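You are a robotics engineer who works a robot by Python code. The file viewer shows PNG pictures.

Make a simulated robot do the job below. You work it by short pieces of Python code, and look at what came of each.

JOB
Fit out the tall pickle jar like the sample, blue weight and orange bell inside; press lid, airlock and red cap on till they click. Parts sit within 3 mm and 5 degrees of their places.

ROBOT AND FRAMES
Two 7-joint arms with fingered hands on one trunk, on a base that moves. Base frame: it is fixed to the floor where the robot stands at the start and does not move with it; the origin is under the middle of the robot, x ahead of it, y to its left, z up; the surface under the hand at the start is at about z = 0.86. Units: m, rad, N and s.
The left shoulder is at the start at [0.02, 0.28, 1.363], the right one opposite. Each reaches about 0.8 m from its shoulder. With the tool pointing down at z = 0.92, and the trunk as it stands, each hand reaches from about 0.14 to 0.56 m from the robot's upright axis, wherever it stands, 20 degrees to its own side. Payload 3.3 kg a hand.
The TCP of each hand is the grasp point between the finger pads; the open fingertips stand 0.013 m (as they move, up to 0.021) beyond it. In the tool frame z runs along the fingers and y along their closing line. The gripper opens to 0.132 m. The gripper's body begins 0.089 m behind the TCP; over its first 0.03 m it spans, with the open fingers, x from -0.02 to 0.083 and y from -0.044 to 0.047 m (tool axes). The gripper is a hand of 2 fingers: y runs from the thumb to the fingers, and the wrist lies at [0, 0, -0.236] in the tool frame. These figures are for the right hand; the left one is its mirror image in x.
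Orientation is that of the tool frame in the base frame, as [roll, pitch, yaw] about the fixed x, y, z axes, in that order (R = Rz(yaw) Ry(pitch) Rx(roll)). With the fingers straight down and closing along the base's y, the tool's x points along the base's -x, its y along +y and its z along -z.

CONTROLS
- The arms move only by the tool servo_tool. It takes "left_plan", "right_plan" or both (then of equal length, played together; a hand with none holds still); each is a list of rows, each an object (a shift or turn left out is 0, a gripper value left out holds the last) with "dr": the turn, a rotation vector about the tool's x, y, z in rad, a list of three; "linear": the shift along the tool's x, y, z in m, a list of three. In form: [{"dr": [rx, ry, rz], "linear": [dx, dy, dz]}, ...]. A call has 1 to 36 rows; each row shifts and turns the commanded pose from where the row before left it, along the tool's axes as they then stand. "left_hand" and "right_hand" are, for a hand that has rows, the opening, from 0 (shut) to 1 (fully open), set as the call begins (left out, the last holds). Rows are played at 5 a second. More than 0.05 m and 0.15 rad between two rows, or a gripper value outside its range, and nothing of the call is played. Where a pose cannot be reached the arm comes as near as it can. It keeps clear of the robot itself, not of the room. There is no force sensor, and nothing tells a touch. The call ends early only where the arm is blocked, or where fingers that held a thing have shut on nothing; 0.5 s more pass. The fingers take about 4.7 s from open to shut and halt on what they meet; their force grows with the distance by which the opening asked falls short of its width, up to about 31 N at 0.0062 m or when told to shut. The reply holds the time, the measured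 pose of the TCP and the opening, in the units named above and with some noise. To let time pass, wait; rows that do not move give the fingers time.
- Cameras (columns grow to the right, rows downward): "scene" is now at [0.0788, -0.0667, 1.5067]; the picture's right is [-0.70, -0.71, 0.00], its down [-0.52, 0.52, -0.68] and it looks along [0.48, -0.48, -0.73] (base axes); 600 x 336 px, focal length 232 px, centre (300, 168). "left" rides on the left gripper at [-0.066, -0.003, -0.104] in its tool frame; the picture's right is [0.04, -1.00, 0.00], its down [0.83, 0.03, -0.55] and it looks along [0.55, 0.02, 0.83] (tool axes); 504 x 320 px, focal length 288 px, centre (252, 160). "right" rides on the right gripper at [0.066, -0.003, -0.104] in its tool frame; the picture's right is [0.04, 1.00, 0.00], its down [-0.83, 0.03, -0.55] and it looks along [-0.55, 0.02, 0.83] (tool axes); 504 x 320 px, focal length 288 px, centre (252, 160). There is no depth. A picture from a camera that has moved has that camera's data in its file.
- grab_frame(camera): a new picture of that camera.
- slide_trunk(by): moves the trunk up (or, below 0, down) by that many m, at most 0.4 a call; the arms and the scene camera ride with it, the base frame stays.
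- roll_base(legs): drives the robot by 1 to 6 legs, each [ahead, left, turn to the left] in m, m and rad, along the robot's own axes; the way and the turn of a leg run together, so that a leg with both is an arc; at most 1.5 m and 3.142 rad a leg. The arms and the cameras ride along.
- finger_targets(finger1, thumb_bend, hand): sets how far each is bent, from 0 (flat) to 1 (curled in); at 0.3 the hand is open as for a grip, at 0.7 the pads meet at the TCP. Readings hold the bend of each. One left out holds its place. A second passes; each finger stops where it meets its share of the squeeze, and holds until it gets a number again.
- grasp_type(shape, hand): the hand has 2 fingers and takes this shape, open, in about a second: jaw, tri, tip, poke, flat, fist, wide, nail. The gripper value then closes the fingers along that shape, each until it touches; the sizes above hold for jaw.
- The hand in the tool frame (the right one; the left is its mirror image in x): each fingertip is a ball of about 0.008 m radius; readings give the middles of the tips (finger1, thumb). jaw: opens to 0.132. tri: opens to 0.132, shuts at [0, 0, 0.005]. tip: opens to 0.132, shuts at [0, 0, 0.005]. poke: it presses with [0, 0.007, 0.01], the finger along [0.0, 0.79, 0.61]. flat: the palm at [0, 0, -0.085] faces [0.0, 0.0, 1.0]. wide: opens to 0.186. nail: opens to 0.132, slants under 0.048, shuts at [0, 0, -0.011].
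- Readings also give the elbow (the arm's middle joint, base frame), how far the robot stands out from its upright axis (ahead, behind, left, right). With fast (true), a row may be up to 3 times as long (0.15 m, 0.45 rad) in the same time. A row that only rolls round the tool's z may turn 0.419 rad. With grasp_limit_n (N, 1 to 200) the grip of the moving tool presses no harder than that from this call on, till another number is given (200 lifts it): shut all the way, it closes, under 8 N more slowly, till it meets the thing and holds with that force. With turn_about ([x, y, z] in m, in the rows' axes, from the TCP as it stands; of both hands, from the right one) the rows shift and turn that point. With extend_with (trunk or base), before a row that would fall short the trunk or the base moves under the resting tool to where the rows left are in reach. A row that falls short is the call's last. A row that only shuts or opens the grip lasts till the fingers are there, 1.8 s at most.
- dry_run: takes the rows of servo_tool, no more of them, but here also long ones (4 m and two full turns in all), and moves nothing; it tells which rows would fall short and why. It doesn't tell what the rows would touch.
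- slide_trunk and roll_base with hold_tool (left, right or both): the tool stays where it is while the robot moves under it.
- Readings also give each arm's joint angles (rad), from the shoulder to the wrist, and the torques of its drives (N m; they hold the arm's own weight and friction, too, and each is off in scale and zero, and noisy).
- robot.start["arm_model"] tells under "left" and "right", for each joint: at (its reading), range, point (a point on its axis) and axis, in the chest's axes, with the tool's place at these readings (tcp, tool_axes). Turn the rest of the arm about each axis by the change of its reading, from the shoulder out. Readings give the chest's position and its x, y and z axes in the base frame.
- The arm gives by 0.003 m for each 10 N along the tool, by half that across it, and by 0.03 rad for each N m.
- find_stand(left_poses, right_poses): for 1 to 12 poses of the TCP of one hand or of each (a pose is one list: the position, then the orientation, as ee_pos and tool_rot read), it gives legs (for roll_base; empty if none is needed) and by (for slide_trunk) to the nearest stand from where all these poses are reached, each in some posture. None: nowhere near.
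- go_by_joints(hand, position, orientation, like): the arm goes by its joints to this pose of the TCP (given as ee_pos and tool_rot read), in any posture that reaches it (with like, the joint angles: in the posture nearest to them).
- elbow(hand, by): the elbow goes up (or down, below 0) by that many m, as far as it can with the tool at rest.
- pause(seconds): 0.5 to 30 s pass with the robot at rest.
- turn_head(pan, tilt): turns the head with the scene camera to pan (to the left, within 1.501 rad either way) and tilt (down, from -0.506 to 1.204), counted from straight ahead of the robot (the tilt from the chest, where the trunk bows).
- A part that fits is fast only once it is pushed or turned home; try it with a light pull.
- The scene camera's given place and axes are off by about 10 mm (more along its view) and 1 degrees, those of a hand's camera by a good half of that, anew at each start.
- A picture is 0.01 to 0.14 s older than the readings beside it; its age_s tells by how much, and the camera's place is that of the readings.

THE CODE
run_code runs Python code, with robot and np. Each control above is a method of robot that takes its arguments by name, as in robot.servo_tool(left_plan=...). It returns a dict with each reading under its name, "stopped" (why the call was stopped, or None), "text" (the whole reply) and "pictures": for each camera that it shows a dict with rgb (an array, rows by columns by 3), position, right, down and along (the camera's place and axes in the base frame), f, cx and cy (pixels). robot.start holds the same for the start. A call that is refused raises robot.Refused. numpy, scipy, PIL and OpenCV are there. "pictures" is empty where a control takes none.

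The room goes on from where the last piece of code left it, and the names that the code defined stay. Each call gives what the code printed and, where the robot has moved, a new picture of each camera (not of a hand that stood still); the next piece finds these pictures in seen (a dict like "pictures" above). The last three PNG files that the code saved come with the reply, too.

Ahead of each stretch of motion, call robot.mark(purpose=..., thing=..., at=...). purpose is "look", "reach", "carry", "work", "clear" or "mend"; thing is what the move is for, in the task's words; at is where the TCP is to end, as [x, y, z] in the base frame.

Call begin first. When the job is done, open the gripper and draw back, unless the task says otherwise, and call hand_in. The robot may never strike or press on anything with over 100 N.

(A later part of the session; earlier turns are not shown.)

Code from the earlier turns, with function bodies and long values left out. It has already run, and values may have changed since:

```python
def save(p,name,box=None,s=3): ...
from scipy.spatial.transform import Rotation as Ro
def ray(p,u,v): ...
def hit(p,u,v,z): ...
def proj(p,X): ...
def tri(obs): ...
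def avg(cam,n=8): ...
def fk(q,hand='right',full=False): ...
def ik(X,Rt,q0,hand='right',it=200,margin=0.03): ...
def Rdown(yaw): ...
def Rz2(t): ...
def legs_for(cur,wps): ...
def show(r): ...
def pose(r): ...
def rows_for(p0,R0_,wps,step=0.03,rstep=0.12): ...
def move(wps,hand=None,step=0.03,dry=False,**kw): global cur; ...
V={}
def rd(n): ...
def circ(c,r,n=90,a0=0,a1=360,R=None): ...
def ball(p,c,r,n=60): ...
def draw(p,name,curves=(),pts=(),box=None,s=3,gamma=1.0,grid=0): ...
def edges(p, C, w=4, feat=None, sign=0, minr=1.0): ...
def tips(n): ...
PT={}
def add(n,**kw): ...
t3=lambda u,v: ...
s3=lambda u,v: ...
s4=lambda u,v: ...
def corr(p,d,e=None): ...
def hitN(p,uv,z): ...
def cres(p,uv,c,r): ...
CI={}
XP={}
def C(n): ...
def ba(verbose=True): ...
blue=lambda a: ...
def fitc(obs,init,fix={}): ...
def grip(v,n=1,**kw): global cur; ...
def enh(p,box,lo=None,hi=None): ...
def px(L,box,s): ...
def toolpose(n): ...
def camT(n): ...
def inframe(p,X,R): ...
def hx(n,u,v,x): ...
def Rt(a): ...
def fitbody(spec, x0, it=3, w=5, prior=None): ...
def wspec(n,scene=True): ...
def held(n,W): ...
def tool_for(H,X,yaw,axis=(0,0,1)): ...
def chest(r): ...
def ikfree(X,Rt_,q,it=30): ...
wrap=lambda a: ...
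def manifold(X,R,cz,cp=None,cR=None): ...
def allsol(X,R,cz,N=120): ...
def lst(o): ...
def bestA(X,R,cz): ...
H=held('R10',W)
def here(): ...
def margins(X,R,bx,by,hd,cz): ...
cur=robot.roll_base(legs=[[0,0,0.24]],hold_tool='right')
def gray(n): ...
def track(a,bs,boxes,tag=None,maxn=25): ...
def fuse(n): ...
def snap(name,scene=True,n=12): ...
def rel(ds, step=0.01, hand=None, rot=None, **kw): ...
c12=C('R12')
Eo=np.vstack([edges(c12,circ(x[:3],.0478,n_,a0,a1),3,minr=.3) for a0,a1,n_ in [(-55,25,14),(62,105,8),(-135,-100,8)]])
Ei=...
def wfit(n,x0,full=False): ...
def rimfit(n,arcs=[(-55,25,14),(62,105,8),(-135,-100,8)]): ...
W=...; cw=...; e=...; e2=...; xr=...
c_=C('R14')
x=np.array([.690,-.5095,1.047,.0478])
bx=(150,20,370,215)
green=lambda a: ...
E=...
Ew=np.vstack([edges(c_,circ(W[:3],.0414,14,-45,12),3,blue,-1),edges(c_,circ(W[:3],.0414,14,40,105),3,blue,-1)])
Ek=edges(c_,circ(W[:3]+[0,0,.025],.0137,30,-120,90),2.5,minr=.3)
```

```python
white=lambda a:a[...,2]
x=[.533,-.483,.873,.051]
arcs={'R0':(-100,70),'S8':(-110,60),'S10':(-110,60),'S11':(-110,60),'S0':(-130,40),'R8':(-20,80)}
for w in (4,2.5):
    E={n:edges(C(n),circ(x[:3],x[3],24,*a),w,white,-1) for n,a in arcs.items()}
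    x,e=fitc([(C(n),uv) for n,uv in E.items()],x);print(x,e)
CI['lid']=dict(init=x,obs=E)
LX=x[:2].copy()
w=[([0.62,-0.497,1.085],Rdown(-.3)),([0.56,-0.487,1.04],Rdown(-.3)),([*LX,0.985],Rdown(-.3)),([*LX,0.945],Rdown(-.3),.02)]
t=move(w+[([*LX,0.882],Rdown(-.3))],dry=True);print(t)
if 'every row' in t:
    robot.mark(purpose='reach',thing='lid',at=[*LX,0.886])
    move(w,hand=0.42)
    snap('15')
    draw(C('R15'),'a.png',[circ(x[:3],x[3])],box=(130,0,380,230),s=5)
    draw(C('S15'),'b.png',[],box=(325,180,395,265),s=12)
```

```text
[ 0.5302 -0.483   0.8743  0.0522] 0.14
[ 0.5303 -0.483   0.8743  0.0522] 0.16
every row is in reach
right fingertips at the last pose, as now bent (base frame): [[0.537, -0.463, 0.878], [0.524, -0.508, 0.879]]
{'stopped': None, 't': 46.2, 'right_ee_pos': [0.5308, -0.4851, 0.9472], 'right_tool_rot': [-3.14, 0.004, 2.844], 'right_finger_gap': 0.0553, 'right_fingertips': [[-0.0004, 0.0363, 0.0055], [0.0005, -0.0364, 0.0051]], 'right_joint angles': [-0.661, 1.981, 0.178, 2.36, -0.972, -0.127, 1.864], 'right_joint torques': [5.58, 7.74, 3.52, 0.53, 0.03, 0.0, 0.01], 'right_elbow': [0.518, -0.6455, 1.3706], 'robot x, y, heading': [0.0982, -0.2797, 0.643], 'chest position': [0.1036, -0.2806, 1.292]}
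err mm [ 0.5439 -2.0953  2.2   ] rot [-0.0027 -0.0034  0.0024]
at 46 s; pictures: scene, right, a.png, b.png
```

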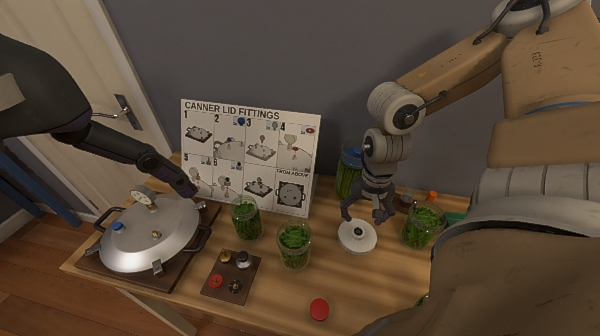

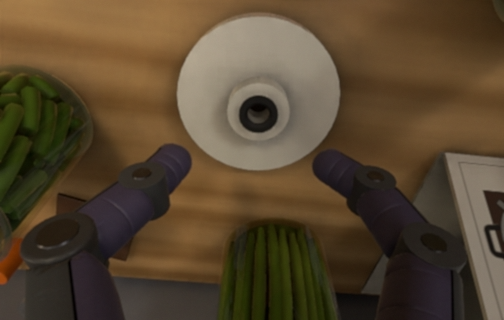

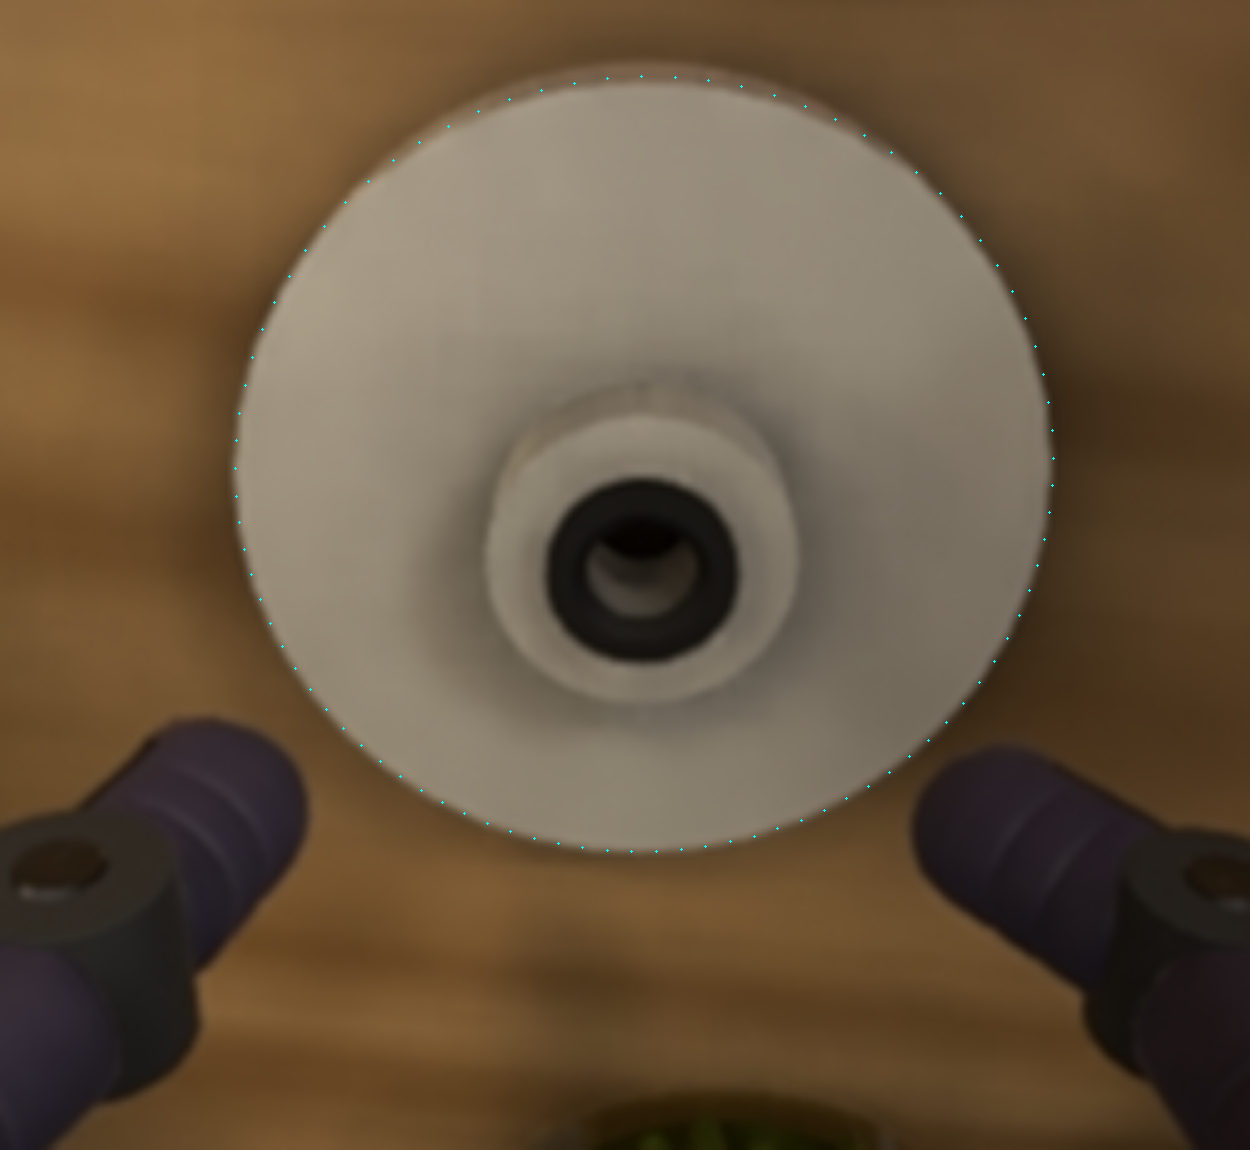

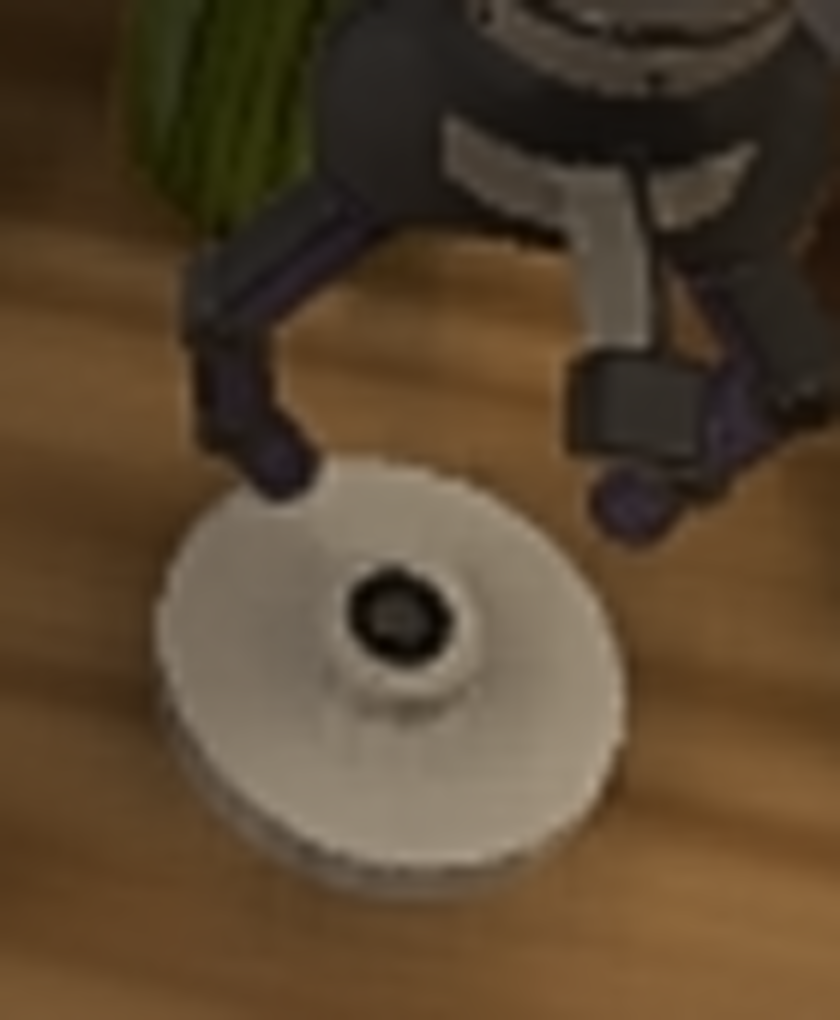

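```python
c_=C('R15')
CI['lid']['obs']['R15']=edges(c_,circ(x[:3],x[3],48,0,352),3,white,-1)
add('st1',R15=(131,207));PT['st1'].pop('R15')
add('bbotR',R15=(443,152.5));add('st2',R15=(126.3,260.3))
ba(False);c_=C('R15')
x,e=fitc([(c_,CI['lid']['obs']['R15'])],CI['lid']['init'],{2:CI['lid']['init'][2]});print('lid',x,e)
def autoc(c_,init,fix,a0=0,a1=352,n=40,feat=None,sign=0,ws=(5,2.5)):
    y=np.array(init,float)
    for w in ws:
        E=edges(c_,circ(y[:3],y[3],n,a0,a1),w,feat,sign,.3);y,e=fitc([(c_,E)],y,fix)
    return y,e,E
g,e,_=autoc(c_,[*x[:2],.889,.0115],{0:x[0]},feat=white,sign=1);print('grommet',g,e)
bo,e,_=autoc(c_,[*x[:2],.887,.019],{0:x[0]},feat=white,sign=-1,ws=(3,2));print('boss',bo,e)
h,e,_=autoc(c_,[*x[:2],g[2],.007],{0:x[0]},-110,70,feat=white,sign=-1,ws=(3,2));print('hole',h,e)
draw(c_,'a.png',[circ(v[:3],v[3]) for v in (x,g,bo,h)]+[circ(x[:3],bo[3]),circ([*x[:2],.86],x[3])],box=(170,0,350,180),s=7,gamma=.7)
```

```text
disc [0.8836 0.0751 0.8699 0.0414] [0.001  0.0007 0.0017 0.0003] {'R2': 0.11, 'R3': 0.17, 'R4': 0.21, 'S4': 0.4}
knobc [0.8832 0.0755 0.8953 0.0136] [0.001  0.0006 0.0016 0.0002] {'R2': 0.17, 'R3': 0.27, 'R4': 0.24, 'R5': 0.15, 'R6': 0.25}
rim [ 0.6905 -0.5096  1.0467  0.0464] [0.0009 0.0007 0.0013 0.0002] {'R8': 0.48, 'S8': 0.42, 'R10': 0.15}
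tips [ 0.6904 -0.5097  0.9996  0.043 ] [0.0011 0.0007 0.0014 0.0002] {'R8': 0.38, 'S8': 0.31, 'R0': 0.52}
rimo [ 0.6899 -0.5098  1.0472  0.0479] [0.0009 0.0007 0.0013 0.0002] {'R11': 1.11, 'R10': 0.38, 'R8': 0.49, 'R12': 0.75}
rimi [ 0.6909 -0.51    1.0469  0.0446] [0.0009 0.0007 0.0013 0.0002] {'R11': 0.79, 'R10': 0.1, 'R8': 0.34, 'R12': 1.38}
lid [ 0.5306 -0.4831  0.874   0.0522] [0.0009 0.0007 0.0015 0.0003] {'R0': 0.08, 'S8': 0.1, 'S10': 0.09, 'S11': 0.09, 'S0': 0.15, 'R8': 0.09, 'R15': 0.2}
R [ 0.0004 -0.0079 -0.0017 -0.005  -0.0087  0.0037] [0.0006 0.0007 0.0013 0.0018 0.0019 0.0017]
S [-0.01   -0.0047  0.0064  0.003  -0.014  -0.0097] [0.0014 0.0019 0.0015 0.0026 0.0018 0.0014]
cost 220.97628542562285 882
lid [ 0.5306 -0.4831  0.874   0.0522] 0.1
grommet [ 0.5306 -0.4831  0.8883  0.0121] 0.21
boss [ 0.5306 -0.4831  0.8865  0.0191] 0.08
hole [ 0.5306 -0.4832  0.8862  0.0066] 0.05
at 46 s; pictures: a.png
```

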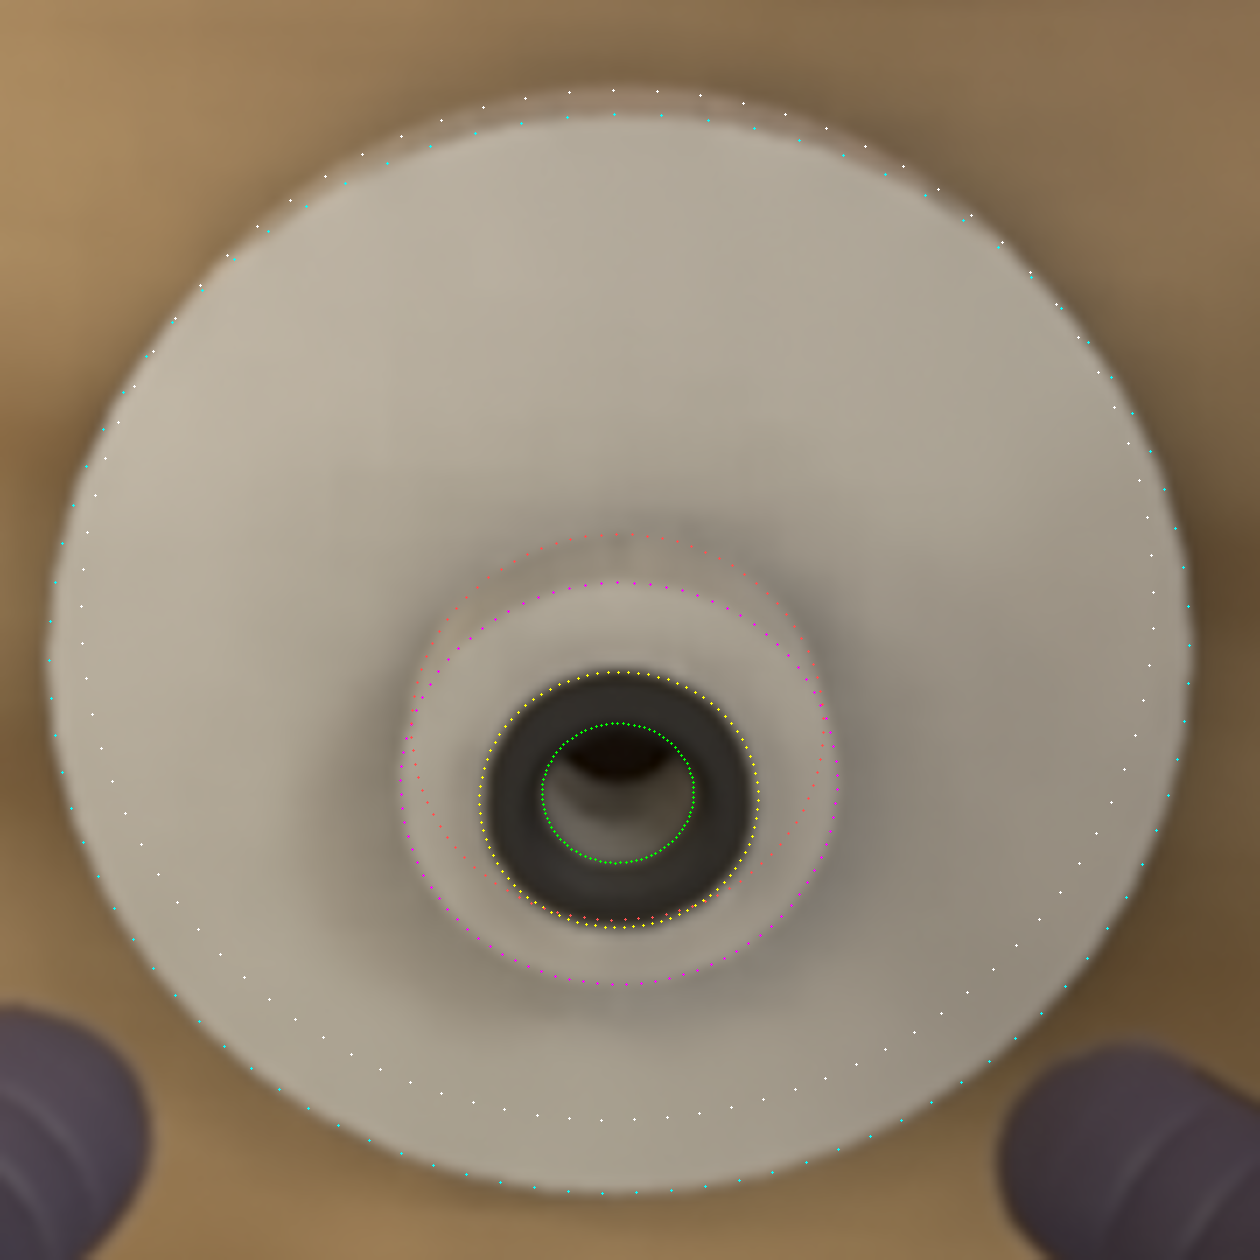

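```python
def goto(X,R,step=0.012,pre=(),hand=None,ref=None,**kw):
    # absolute move; start pose taken from the refined view ref if given
    global cur
    if ref is not None:
        p,R0_=toolpose(ref);cur=dict(cur);cur['right_ee_pos']=p.tolist();cur['right_tool_rot']=Ro.from_matrix(R0_).as_euler('xyz').tolist()
    w=list(pre)+[(np.array(X),R,step)];t=move(w,dry=True)
    if 'every row' not in t: print(t);raise RuntimeError('not in reach')
    return move(w,hand=hand,**kw)
LX=x[:2]+[-.0005,.0002]
goto([*LX,0.887],Rdown(-.3),.007,pre=[([*LX,.901],Rdown(-.3),.018)],ref='R15',hand=0.38)
snap('16');c_=C('R16')
def lidfit(n,x0,w=4):
    c_=C('R'+n);s=[(c_,0,.0522,-45,10,white,-1),(c_,0,.0522,85,240,white,-1),(c_,.0143,.0121,0,354,white,1)]
    return fitbody(s,x0,w=w)
Ld,e,cl=lidfit('16',[*x[:3],0,0]);p,R=toolpose('R16');print(Ld,e,p,R.T@(Ld[:3]-p))
draw(c_,'a.png',cl+[ball(c_,p+R@np.array(t),.008) for t in cur['right_fingertips']],box=(120,20,390,250),s=5,gamma=.7)
```

```text
{'stopped': None, 't': 47.6, 'right_ee_pos': [0.5317, -0.4826, 0.8895], 'right_tool_rot': [3.138, 0.002, 2.836], 'right_finger_gap': 0.0502, 'right_fingertips': [[-0.0001, 0.0322, 0.0045], [-0.0003, -0.0331, 0.0054]], 'right_joint angles': [-1.002, 2.025, 0.257, 2.231, -0.77, -0.25, 1.794], 'right_joint torques': [4.58, 4.48, 2.53, 1.18, 0.46, 0.43, -0.03], 'right_elbow': [0.5415, -0.6216, 1.3399], 'robot x, y, heading': [0.0982, -0.2798, 0.643], 'chest position': [0.1029, -0.2804, 1.2914]}
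err mm [1.6055 0.2983 2.5   ] rot [ 0.0028 -0.003  -0.0056]
[ 0.5312 -0.4844  0.8735  0.0016  0.0013] 0.41 [ 0.5315 -0.4826  0.8893] [-0.0002 -0.0018  0.0157]
at 48 s; pictures: scene, right, a.png
```

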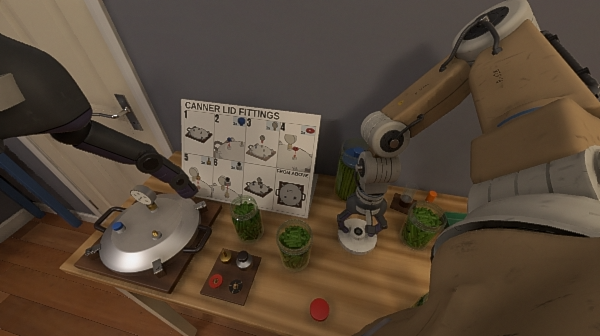

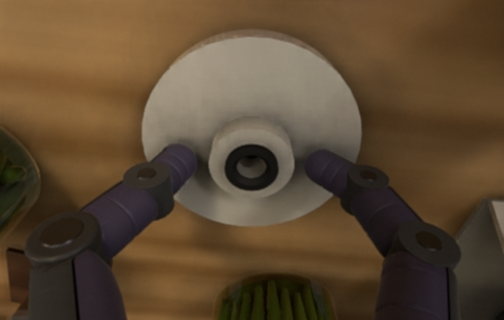

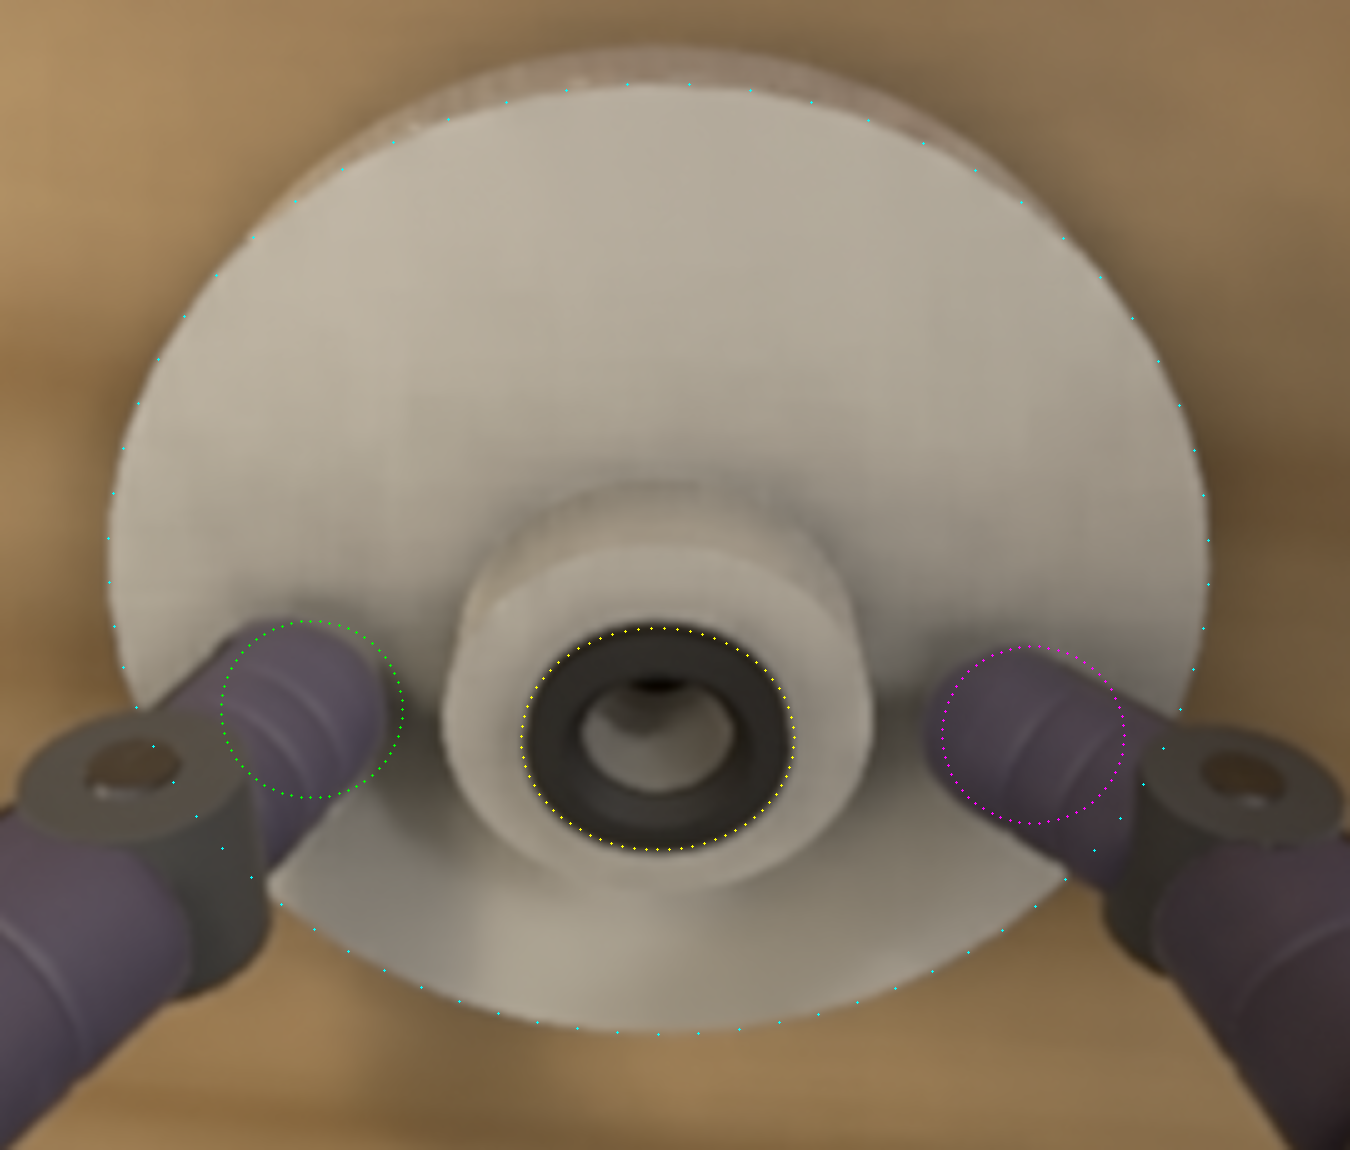

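```python
rel([(0,0,-.0022,.0008)],hand=0,grasp_limit_n=15)
snap('17',scene=False)
Ld,e,cl=lidfit('17',Ld);p,R=toolpose('R17');print(Ld,e,p,R.T@(Ld[:3]-p))
draw(C('R17'),'a.png',cl,box=(120,20,390,250),s=4,gamma=.7)
```

```text
{'stopped': None, 't': 50.0, 'right_ee_pos': [0.5313, -0.4833, 0.8894], 'right_tool_rot': [-3.135, -0.002, 2.836], 'right_finger_gap': 0.0369, 'right_fingertips': [[-0.0003, 0.0245, 0.0031], [0.0003, -0.0238, 0.0034]], 'right_joint angles': [-1.014, 2.039, 0.264, 2.224, -0.771, -0.241, 1.803], 'right_joint torques': [4.65, 3.87, 2.86, 0.33, 1.19, -0.1, -0.05], 'right_elbow': [0.541, -0.6195, 1.3409], 'robot x, y, heading': [0.0982, -0.2797, 0.643], 'chest position': [0.1016, -0.2796, 1.2926]}
err mm [-0.4 -0.7  2.1] rot [-0.0085  0.0069 -0.    ]
[ 0.5318 -0.4846  0.8743  0.0008  0.0009] 0.43 [ 0.5314 -0.4835  0.8892] [-0.0007 -0.0009  0.0149]
at 50 s; pictures: scene, right, a.png
```

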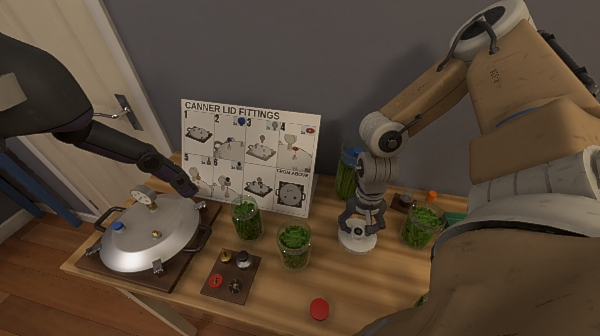

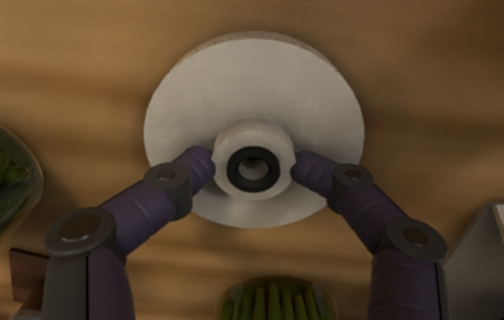

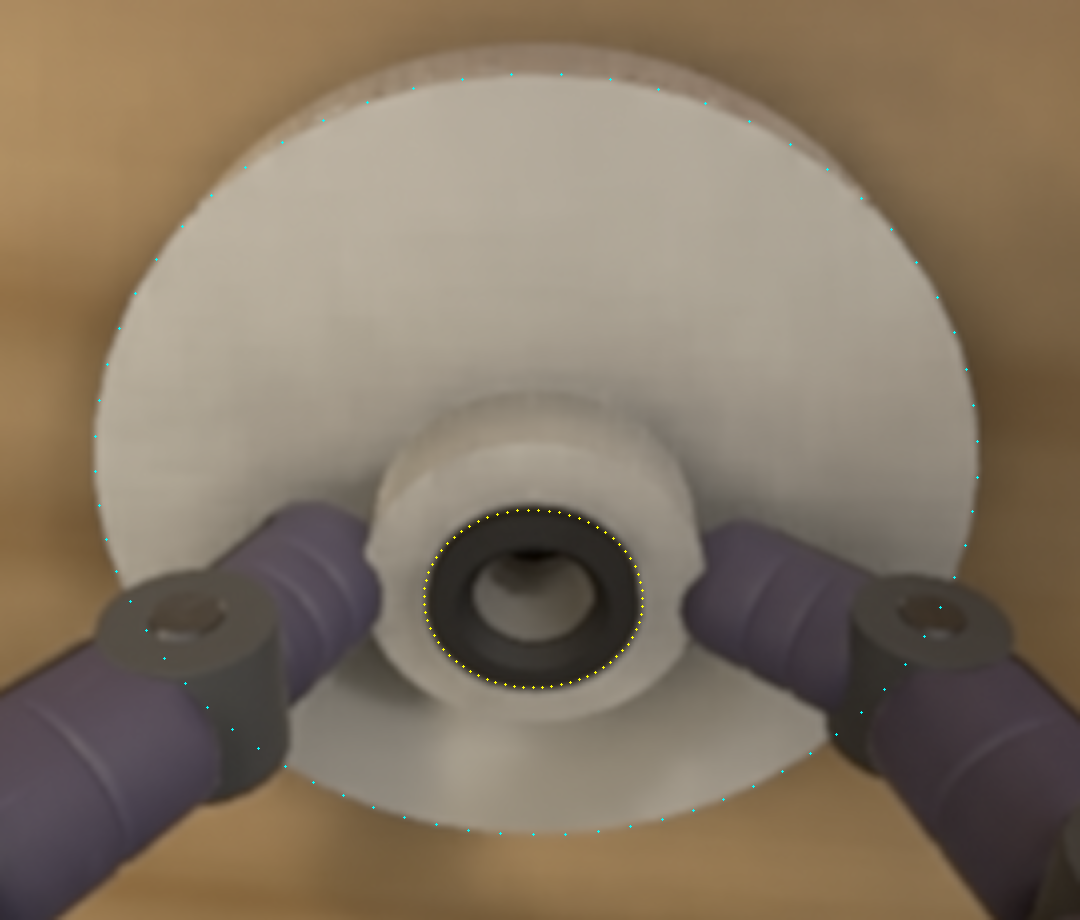

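```python
robot.mark(purpose='carry',thing='lid',at=[0.69,-0.51,1.066])
rel([(0,0,.018,.006)])
snap('18')
Ld,e,cl=lidfit('18',Ld+[0,0,.016,0,0],6);p,R=toolpose('R18');print(Ld,e,p,R.T@(Ld[:3]-p))
draw(C('R18'),'a.png',cl,box=(120,0,390,250),s=4,gamma=.7)
draw(C('S18'),'b.png',cl,box=(325,180,395,265),s=12)
```

```text
{'stopped': None, 't': 51.1, 'right_ee_pos': [0.5312, -0.4812, 0.9032], 'right_tool_rot': [3.14, -0.002, 2.837], 'right_finger_gap': 0.0354, 'right_fingertips': [[-0.0003, 0.0245, 0.0031], [0.0003, -0.0238, 0.0034]], 'right_joint angles': [-0.925, 2.016, 0.241, 2.264, -0.819, -0.223, 1.815], 'right_joint torques': [6.82, 4.96, 2.99, 1.3, -0.09, 0.01, 0.04], 'right_elbow': [0.5371, -0.628, 1.3479], 'robot x, y, heading': [0.0982, -0.2797, 0.643], 'chest position': [0.1042, -0.2805, 1.2912]}
err mm [-0.1  2.1 -4.2] rot [ 0.0078 -0.0025  0.001 ]
[ 0.5319 -0.4827  0.8872  0.0164 -0.0034] 0.48 [ 0.5316 -0.4819  0.9025] [-0.0005 -0.0007  0.0153]
at 51 s; pictures: scene, right, a.png, b.png
```

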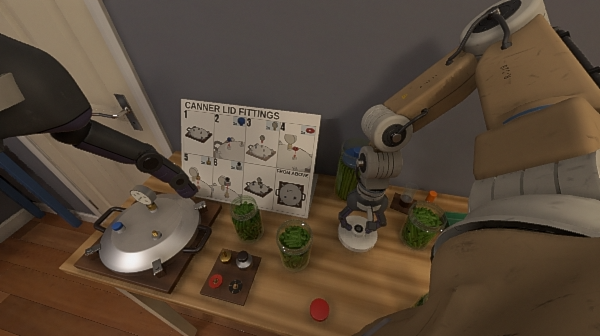

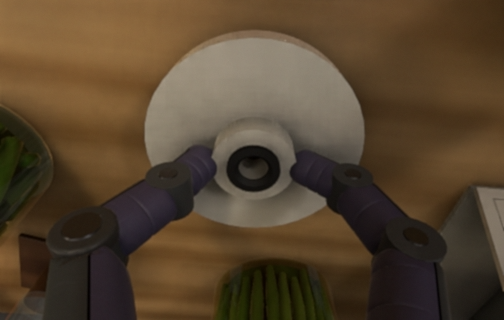

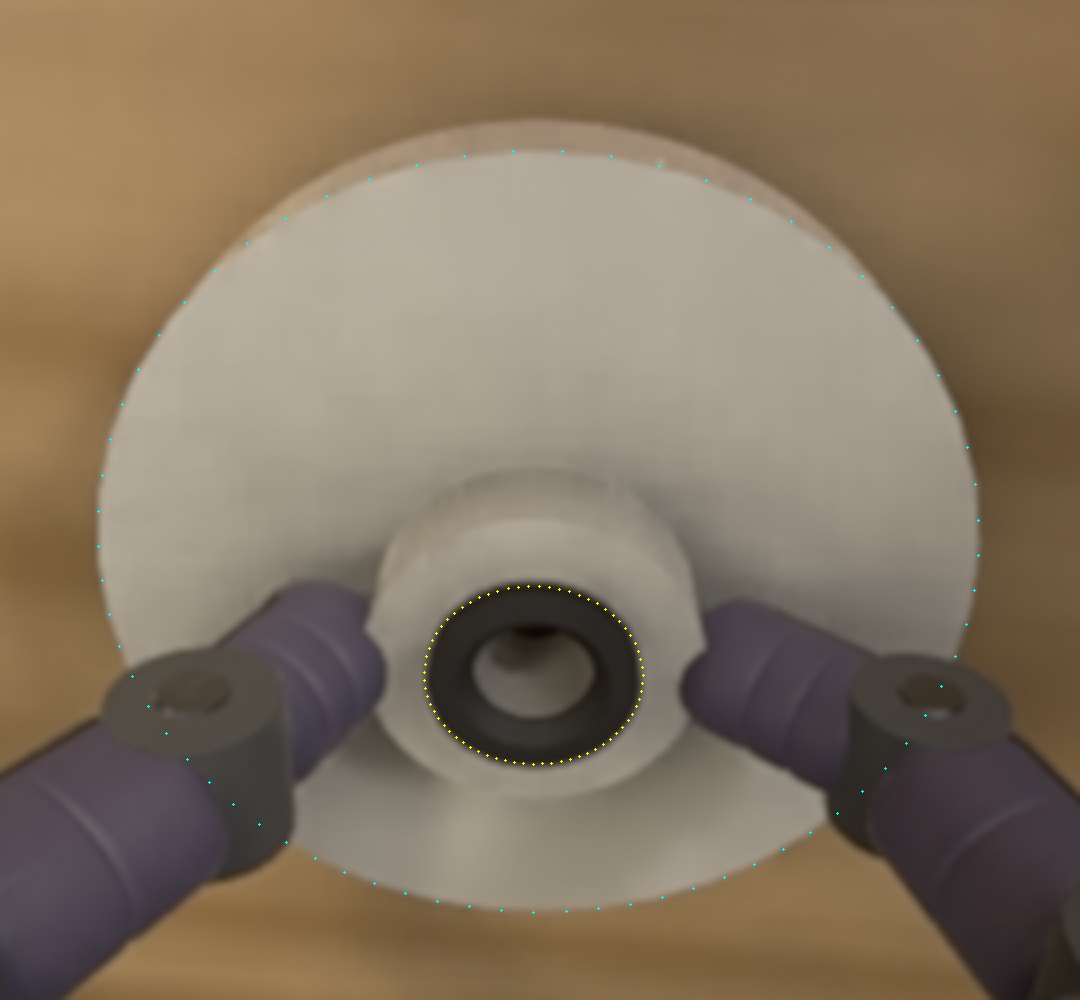

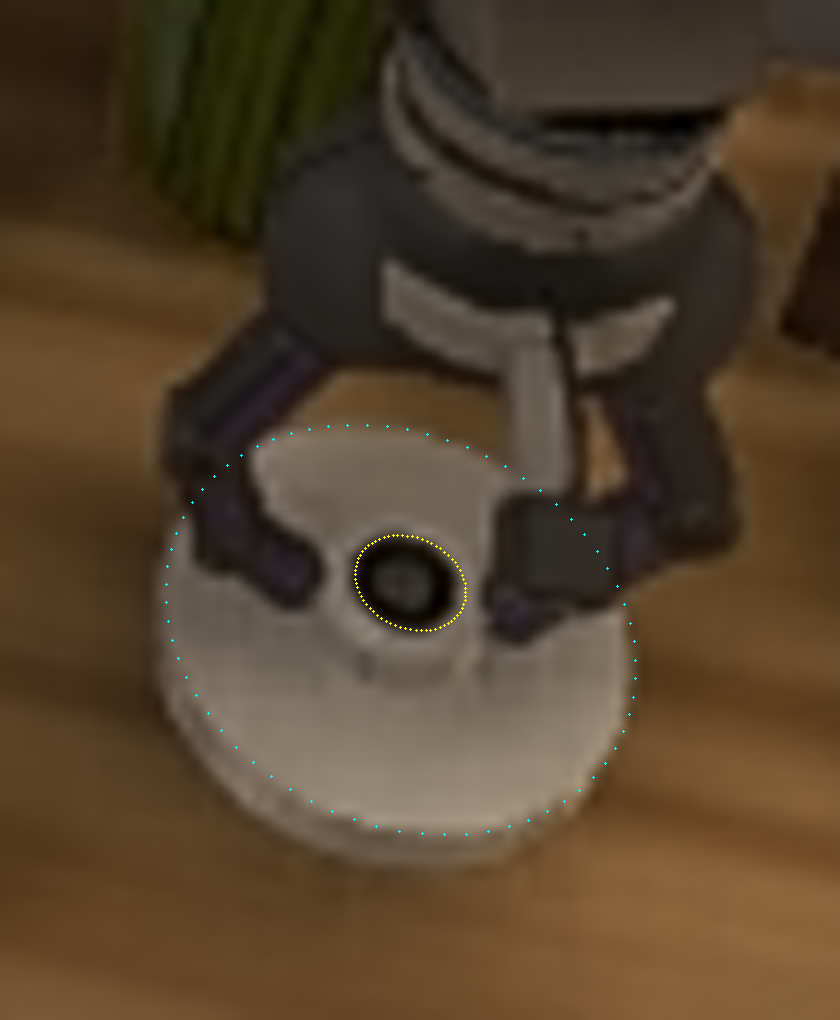

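```python
H=held('R18',Ld);JX=np.array([.6905,-.5097])
tg=tool_for(H,[*JX,1.047+.015+.009],-.3)
goto(*tg,.012,pre=[([.54,-.485,1.0],Rdown(-.3)),([.565,-.489,1.08],Rdown(-.3)),([.61,-.497,1.11],tg[1]),([.675,-.507,1.11],tg[1])],ref='R18')
snap('19')
print(track('R11',['R19'],[(420,0,504,200),(0,0,160,85)]))
p,R=toolpose('R19');Ld,e,cl=lidfit('19',[*(p+R@H[0]),0,0]);print(Ld,e,p,R.T@(Ld[:3]-p))
pts=np.array([XP[n] for n in ['st1','st2','st3','bell']])
cj=[circ([*JX,1.047],.0478),circ([*JX,1.0],.0478),circ([*JX,.86],.0478)]
draw(C('R19'),'a.png',cl+cj+[pts],s=3,gamma=.7)
draw(C('S19'),'b.png',[],box=(310,90,390,210),s=10,gamma=.7)
```

```text
{'stopped': None, 't': 54.6, 'right_ee_pos': [0.6906, -0.5076, 1.0862], 'right_tool_rot': [-3.129, 0.0, 2.846], 'right_finger_gap': 0.0348, 'right_fingertips': [[-0.0003, 0.0245, 0.0031], [0.0003, -0.0238, 0.0034]], 'right_joint angles': [-0.461, 2.269, 0.127, 1.642, -1.084, 0.571, 1.37], 'right_joint torques': [8.77, 8.87, 3.82, -2.15, -0.08, -0.1, 0.04], 'right_elbow': [0.5034, -0.6017, 1.4492], 'robot x, y, heading': [0.0982, -0.2797, 0.643], 'chest position': [0.1045, -0.2805, 1.2911]}
err mm [ 0.2916  1.028  -0.1202] rot [ 0.0022 -0.0006  0.0044]
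15
[ 0.6911 -0.5086  1.0708  0.0023 -0.0024] 0.45 [ 0.6909 -0.5076  1.0861] [-0.0005 -0.0007  0.0153]
at 55 s; pictures: scene, right, a.png, b.png
```

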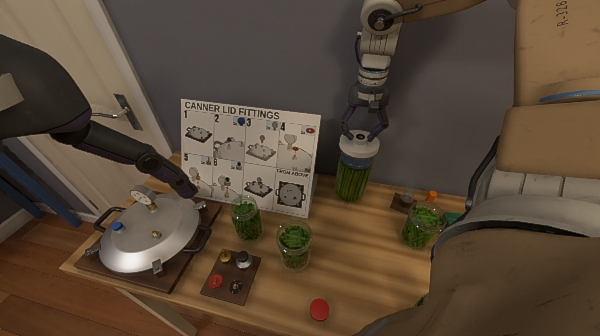

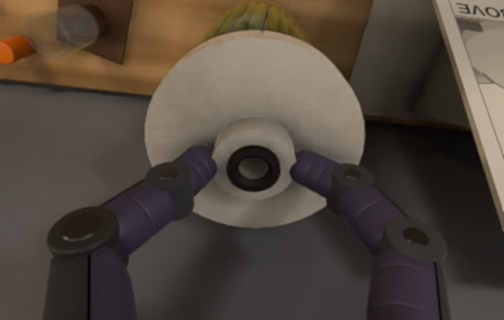

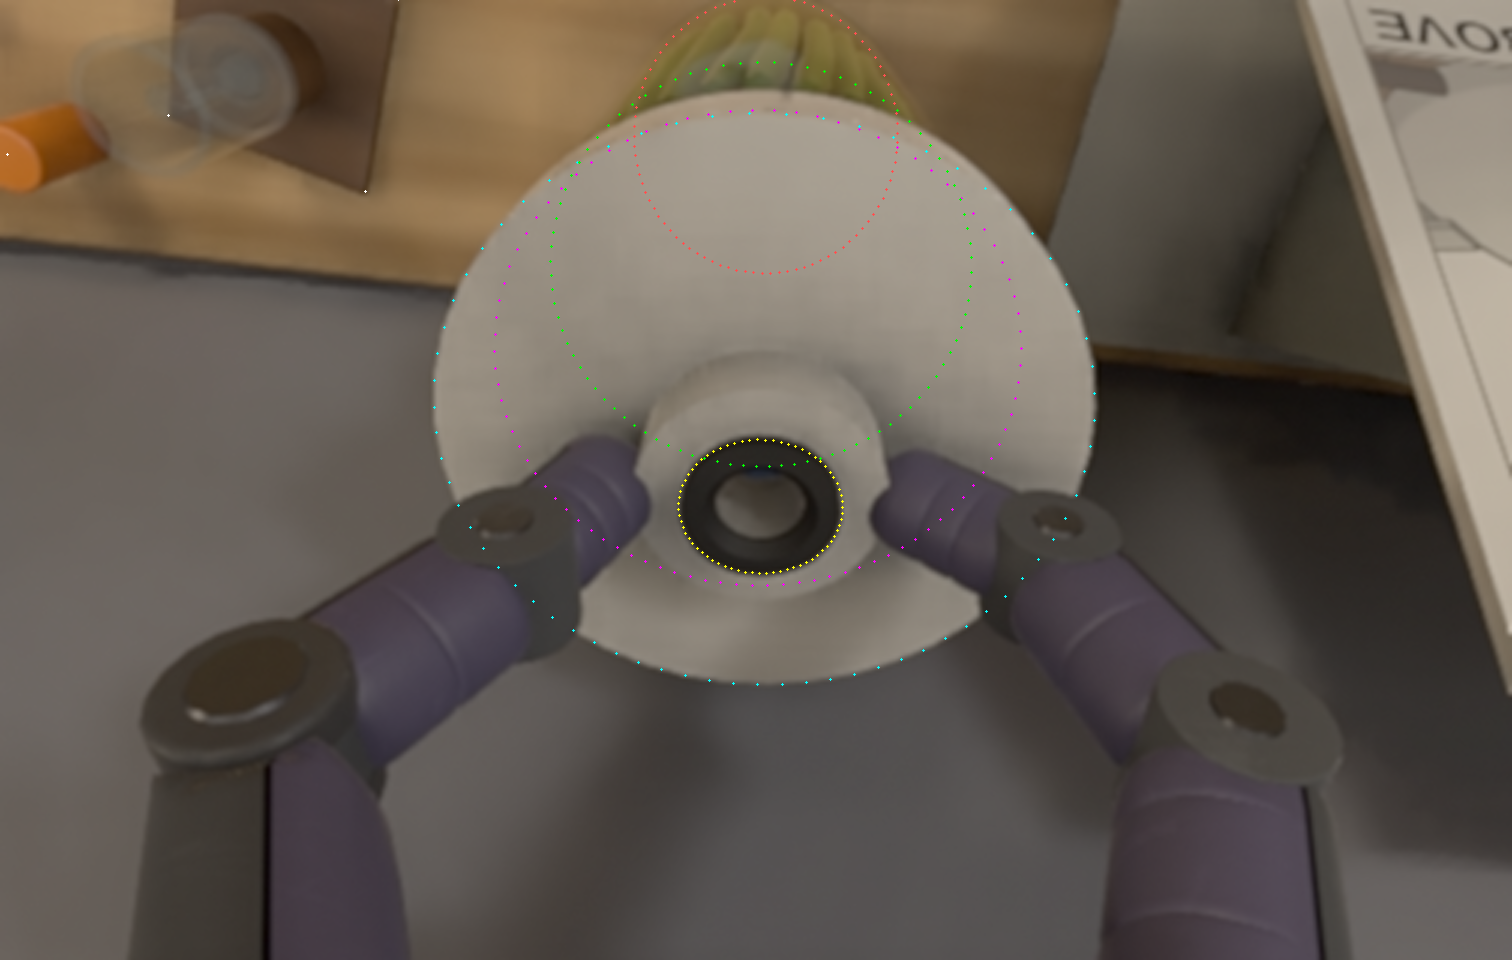

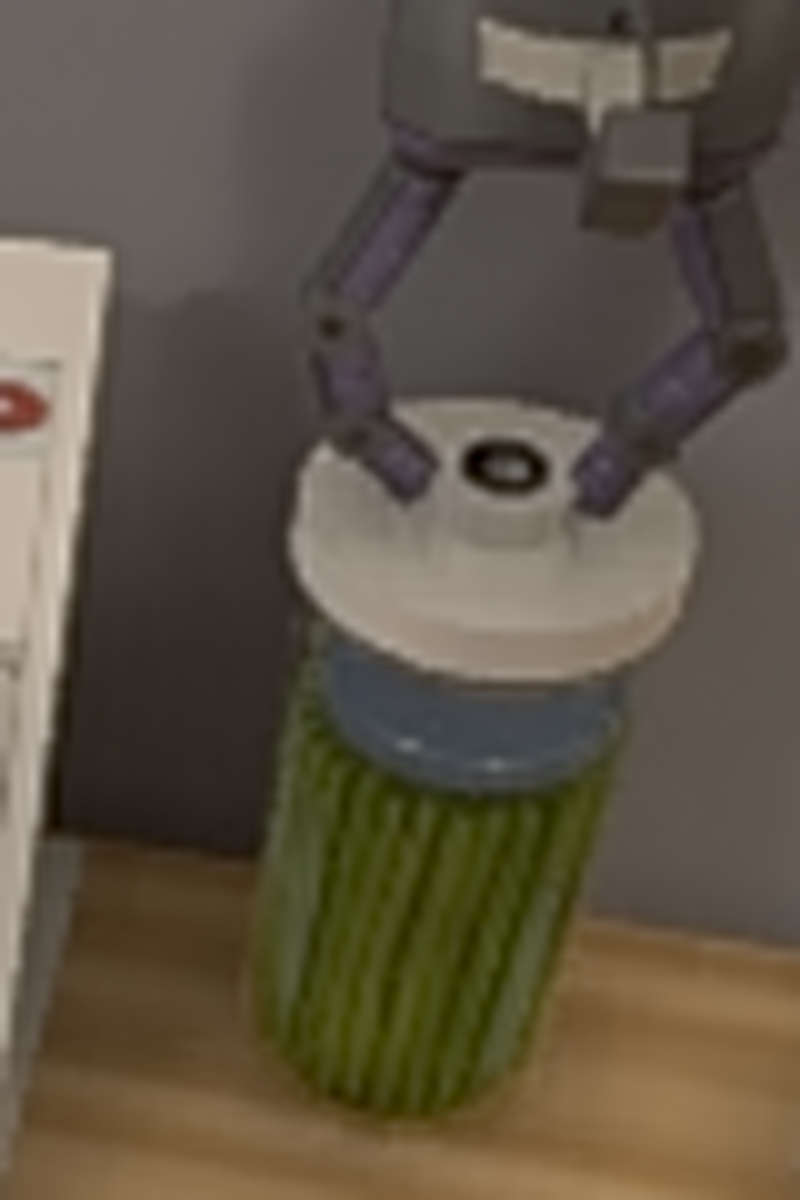

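```python
c_=C('R14');x=np.array([.690,-.5095,1.047,.0478])
CI['rimo']['obs']['R14']=np.vstack([edges(c_,circ(x[:3],.0478,16,-50,20),3,green,-1,minr=.3),edges(c_,circ(x[:3],.0478,10,55,100),2.5,minr=.3),edges(c_,circ(x[:3],.0478,10,-135,-90),2.5,minr=.3)])
o=CI['rimo']['obs'];o['R11']=o['R11'][o['R11'][:,1]>80];o['R10']=o['R10'][o['R10'][:,1]>70]
add('st2',R19=t3(365,194));add('st3',R19=t3(168,117))
CI['lid']['obs']['R16']=np.vstack([edges(C('R16'),circ([.5312,-.4844,.8735],.0522,n_,a0,a1),3,white,-1) for n_,a0,a1 in [(10,-45,10),(26,85,240)]])
ba(False)
p,R=toolpose('R19');Ld,e,cl=lidfit('19',Ld);print(Ld,e,p)
print('offset',(Ld[:2]-CI['rimo']['init'][:2])*1e3,(Ld[:2]-CI['rimi']['init'][:2])*1e3)
# sample
c_=C('S0')
X0=hit(c_,365+532/14,60+415/14,1.052);print(X0)
red=lambda a:(a[...,0]-a[...,1])
sl,e,_=autoc(c_,[*X0,.0522],{3:.0522,2:1.052},-170,20,feat=white,sign=-1,ws=(2,1.5));print(sl,e)
for z in [1.04,1.05,1.06]: print(z,autoc(c_,[*hit(c_,365+532/14,60+415/14,z),.0522],{2:z},-170,20,feat=white,sign=-1,ws=(2,1.5))[:2])
def zline(c_,xy,u,v):
    zs=np.arange(.85,1.25,.0002);d=np.linalg.norm(proj(c_,np.c_[np.tile(xy,(len(zs),1)),zs])-[u,v],axis=1);return zs[d.argmin()].round(4),d.min().round(2)
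print('cap top',zline(c_,sl[:2],365+612/14,60+156/14))
bx=(365,60,435,140)
draw(enh(c_,bx,10,170),'a.png',[circ(sl[:3],.0522),circ([*sl[:2],.86],.045),circ(sl[:3]-[0,0,.015],.0522),circ(sl[:3]+[0,0,.0125],.019),circ([*sl[:2],1.005],.0414)],box=bx,s=14)
bx=(390,64,425,100);draw(enh(c_,bx,10,170),'b.png',box=bx,s=30)
```

```text
disc [0.884  0.0751 0.8699 0.0414] [0.001  0.0007 0.0017 0.0003] {'R2': 0.11, 'R3': 0.17, 'R4': 0.21, 'S4': 0.4}
knobc [0.8834 0.0756 0.8951 0.0137] [0.001  0.0006 0.0016 0.0002] {'R2': 0.18, 'R3': 0.27, 'R4': 0.23, 'R5': 0.15, 'R6': 0.24}
rim [ 0.6907 -0.5096  1.0468  0.0464] [0.0009 0.0007 0.0013 0.0002] {'R8': 0.5, 'S8': 0.41, 'R10': 0.13}
tips [ 0.6905 -0.5099  0.9999  0.043 ] [0.001  0.0007 0.0013 0.0002] {'R8': 0.38, 'S8': 0.31, 'R0': 0.53}
rimo [ 0.6908 -0.5097  1.0467  0.048 ] [0.0009 0.0007 0.0013 0.0002] {'R11': 0.94, 'R10': 0.21, 'R8': 0.48, 'R12': 0.74, 'R14': 0.21}
rimi [ 0.6911 -0.5098  1.0468  0.0445] [0.0009 0.0007 0.0012 0.0002] {'R11': 0.89, 'R10': 0.13, 'R8': 0.35, 'R12': 1.4}
lid [ 0.5311 -0.4835  0.8736  0.0523] [0.0009 0.0007 0.0014 0.0002] {'R0': 0.09, 'S8': 0.1, 'S10': 0.09, 'S11': 0.1, 'S0': 0.15, 'R8': 0.07, 'R15': 0.19, 'R16': 0.26}
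R [ 0.0007 -0.0082 -0.0019 -0.0074 -0.0096  0.0032] [0.0006 0.0006 0.0013 0.0017 0.0019 0.0017]
S [-0.0098 -0.0044  0.0063  0.0038 -0.0142 -0.0098] [0.0014 0.0019 0.0015 0.0026 0.0018 0.0014]
cost 227.58696075658202 972
[ 0.6908 -0.5085  1.0708  0.0005 -0.004 ] 0.44 [ 0.6906 -0.5077  1.086 ]
offset [0.0755 1.1477] [-0.2932  1.2172]
[ 0.4199 -0.9313  1.052 ]
[ 0.4233 -0.9341  1.052   0.0522] 0.07
1.04 (array([ 0.4321, -0.9569,  1.04  ,  0.0538]), 0.07)
1.05 (array([ 0.4247, -0.9377,  1.05  ,  0.0526]), 0.07)
1.06 (array([ 0.4174, -0.9185,  1.06  ,  0.0515]), 0.07)
cap top (np.float64(1.1228), np.float64(0.03))
at 55 s; pictures: a.png, b.png
```

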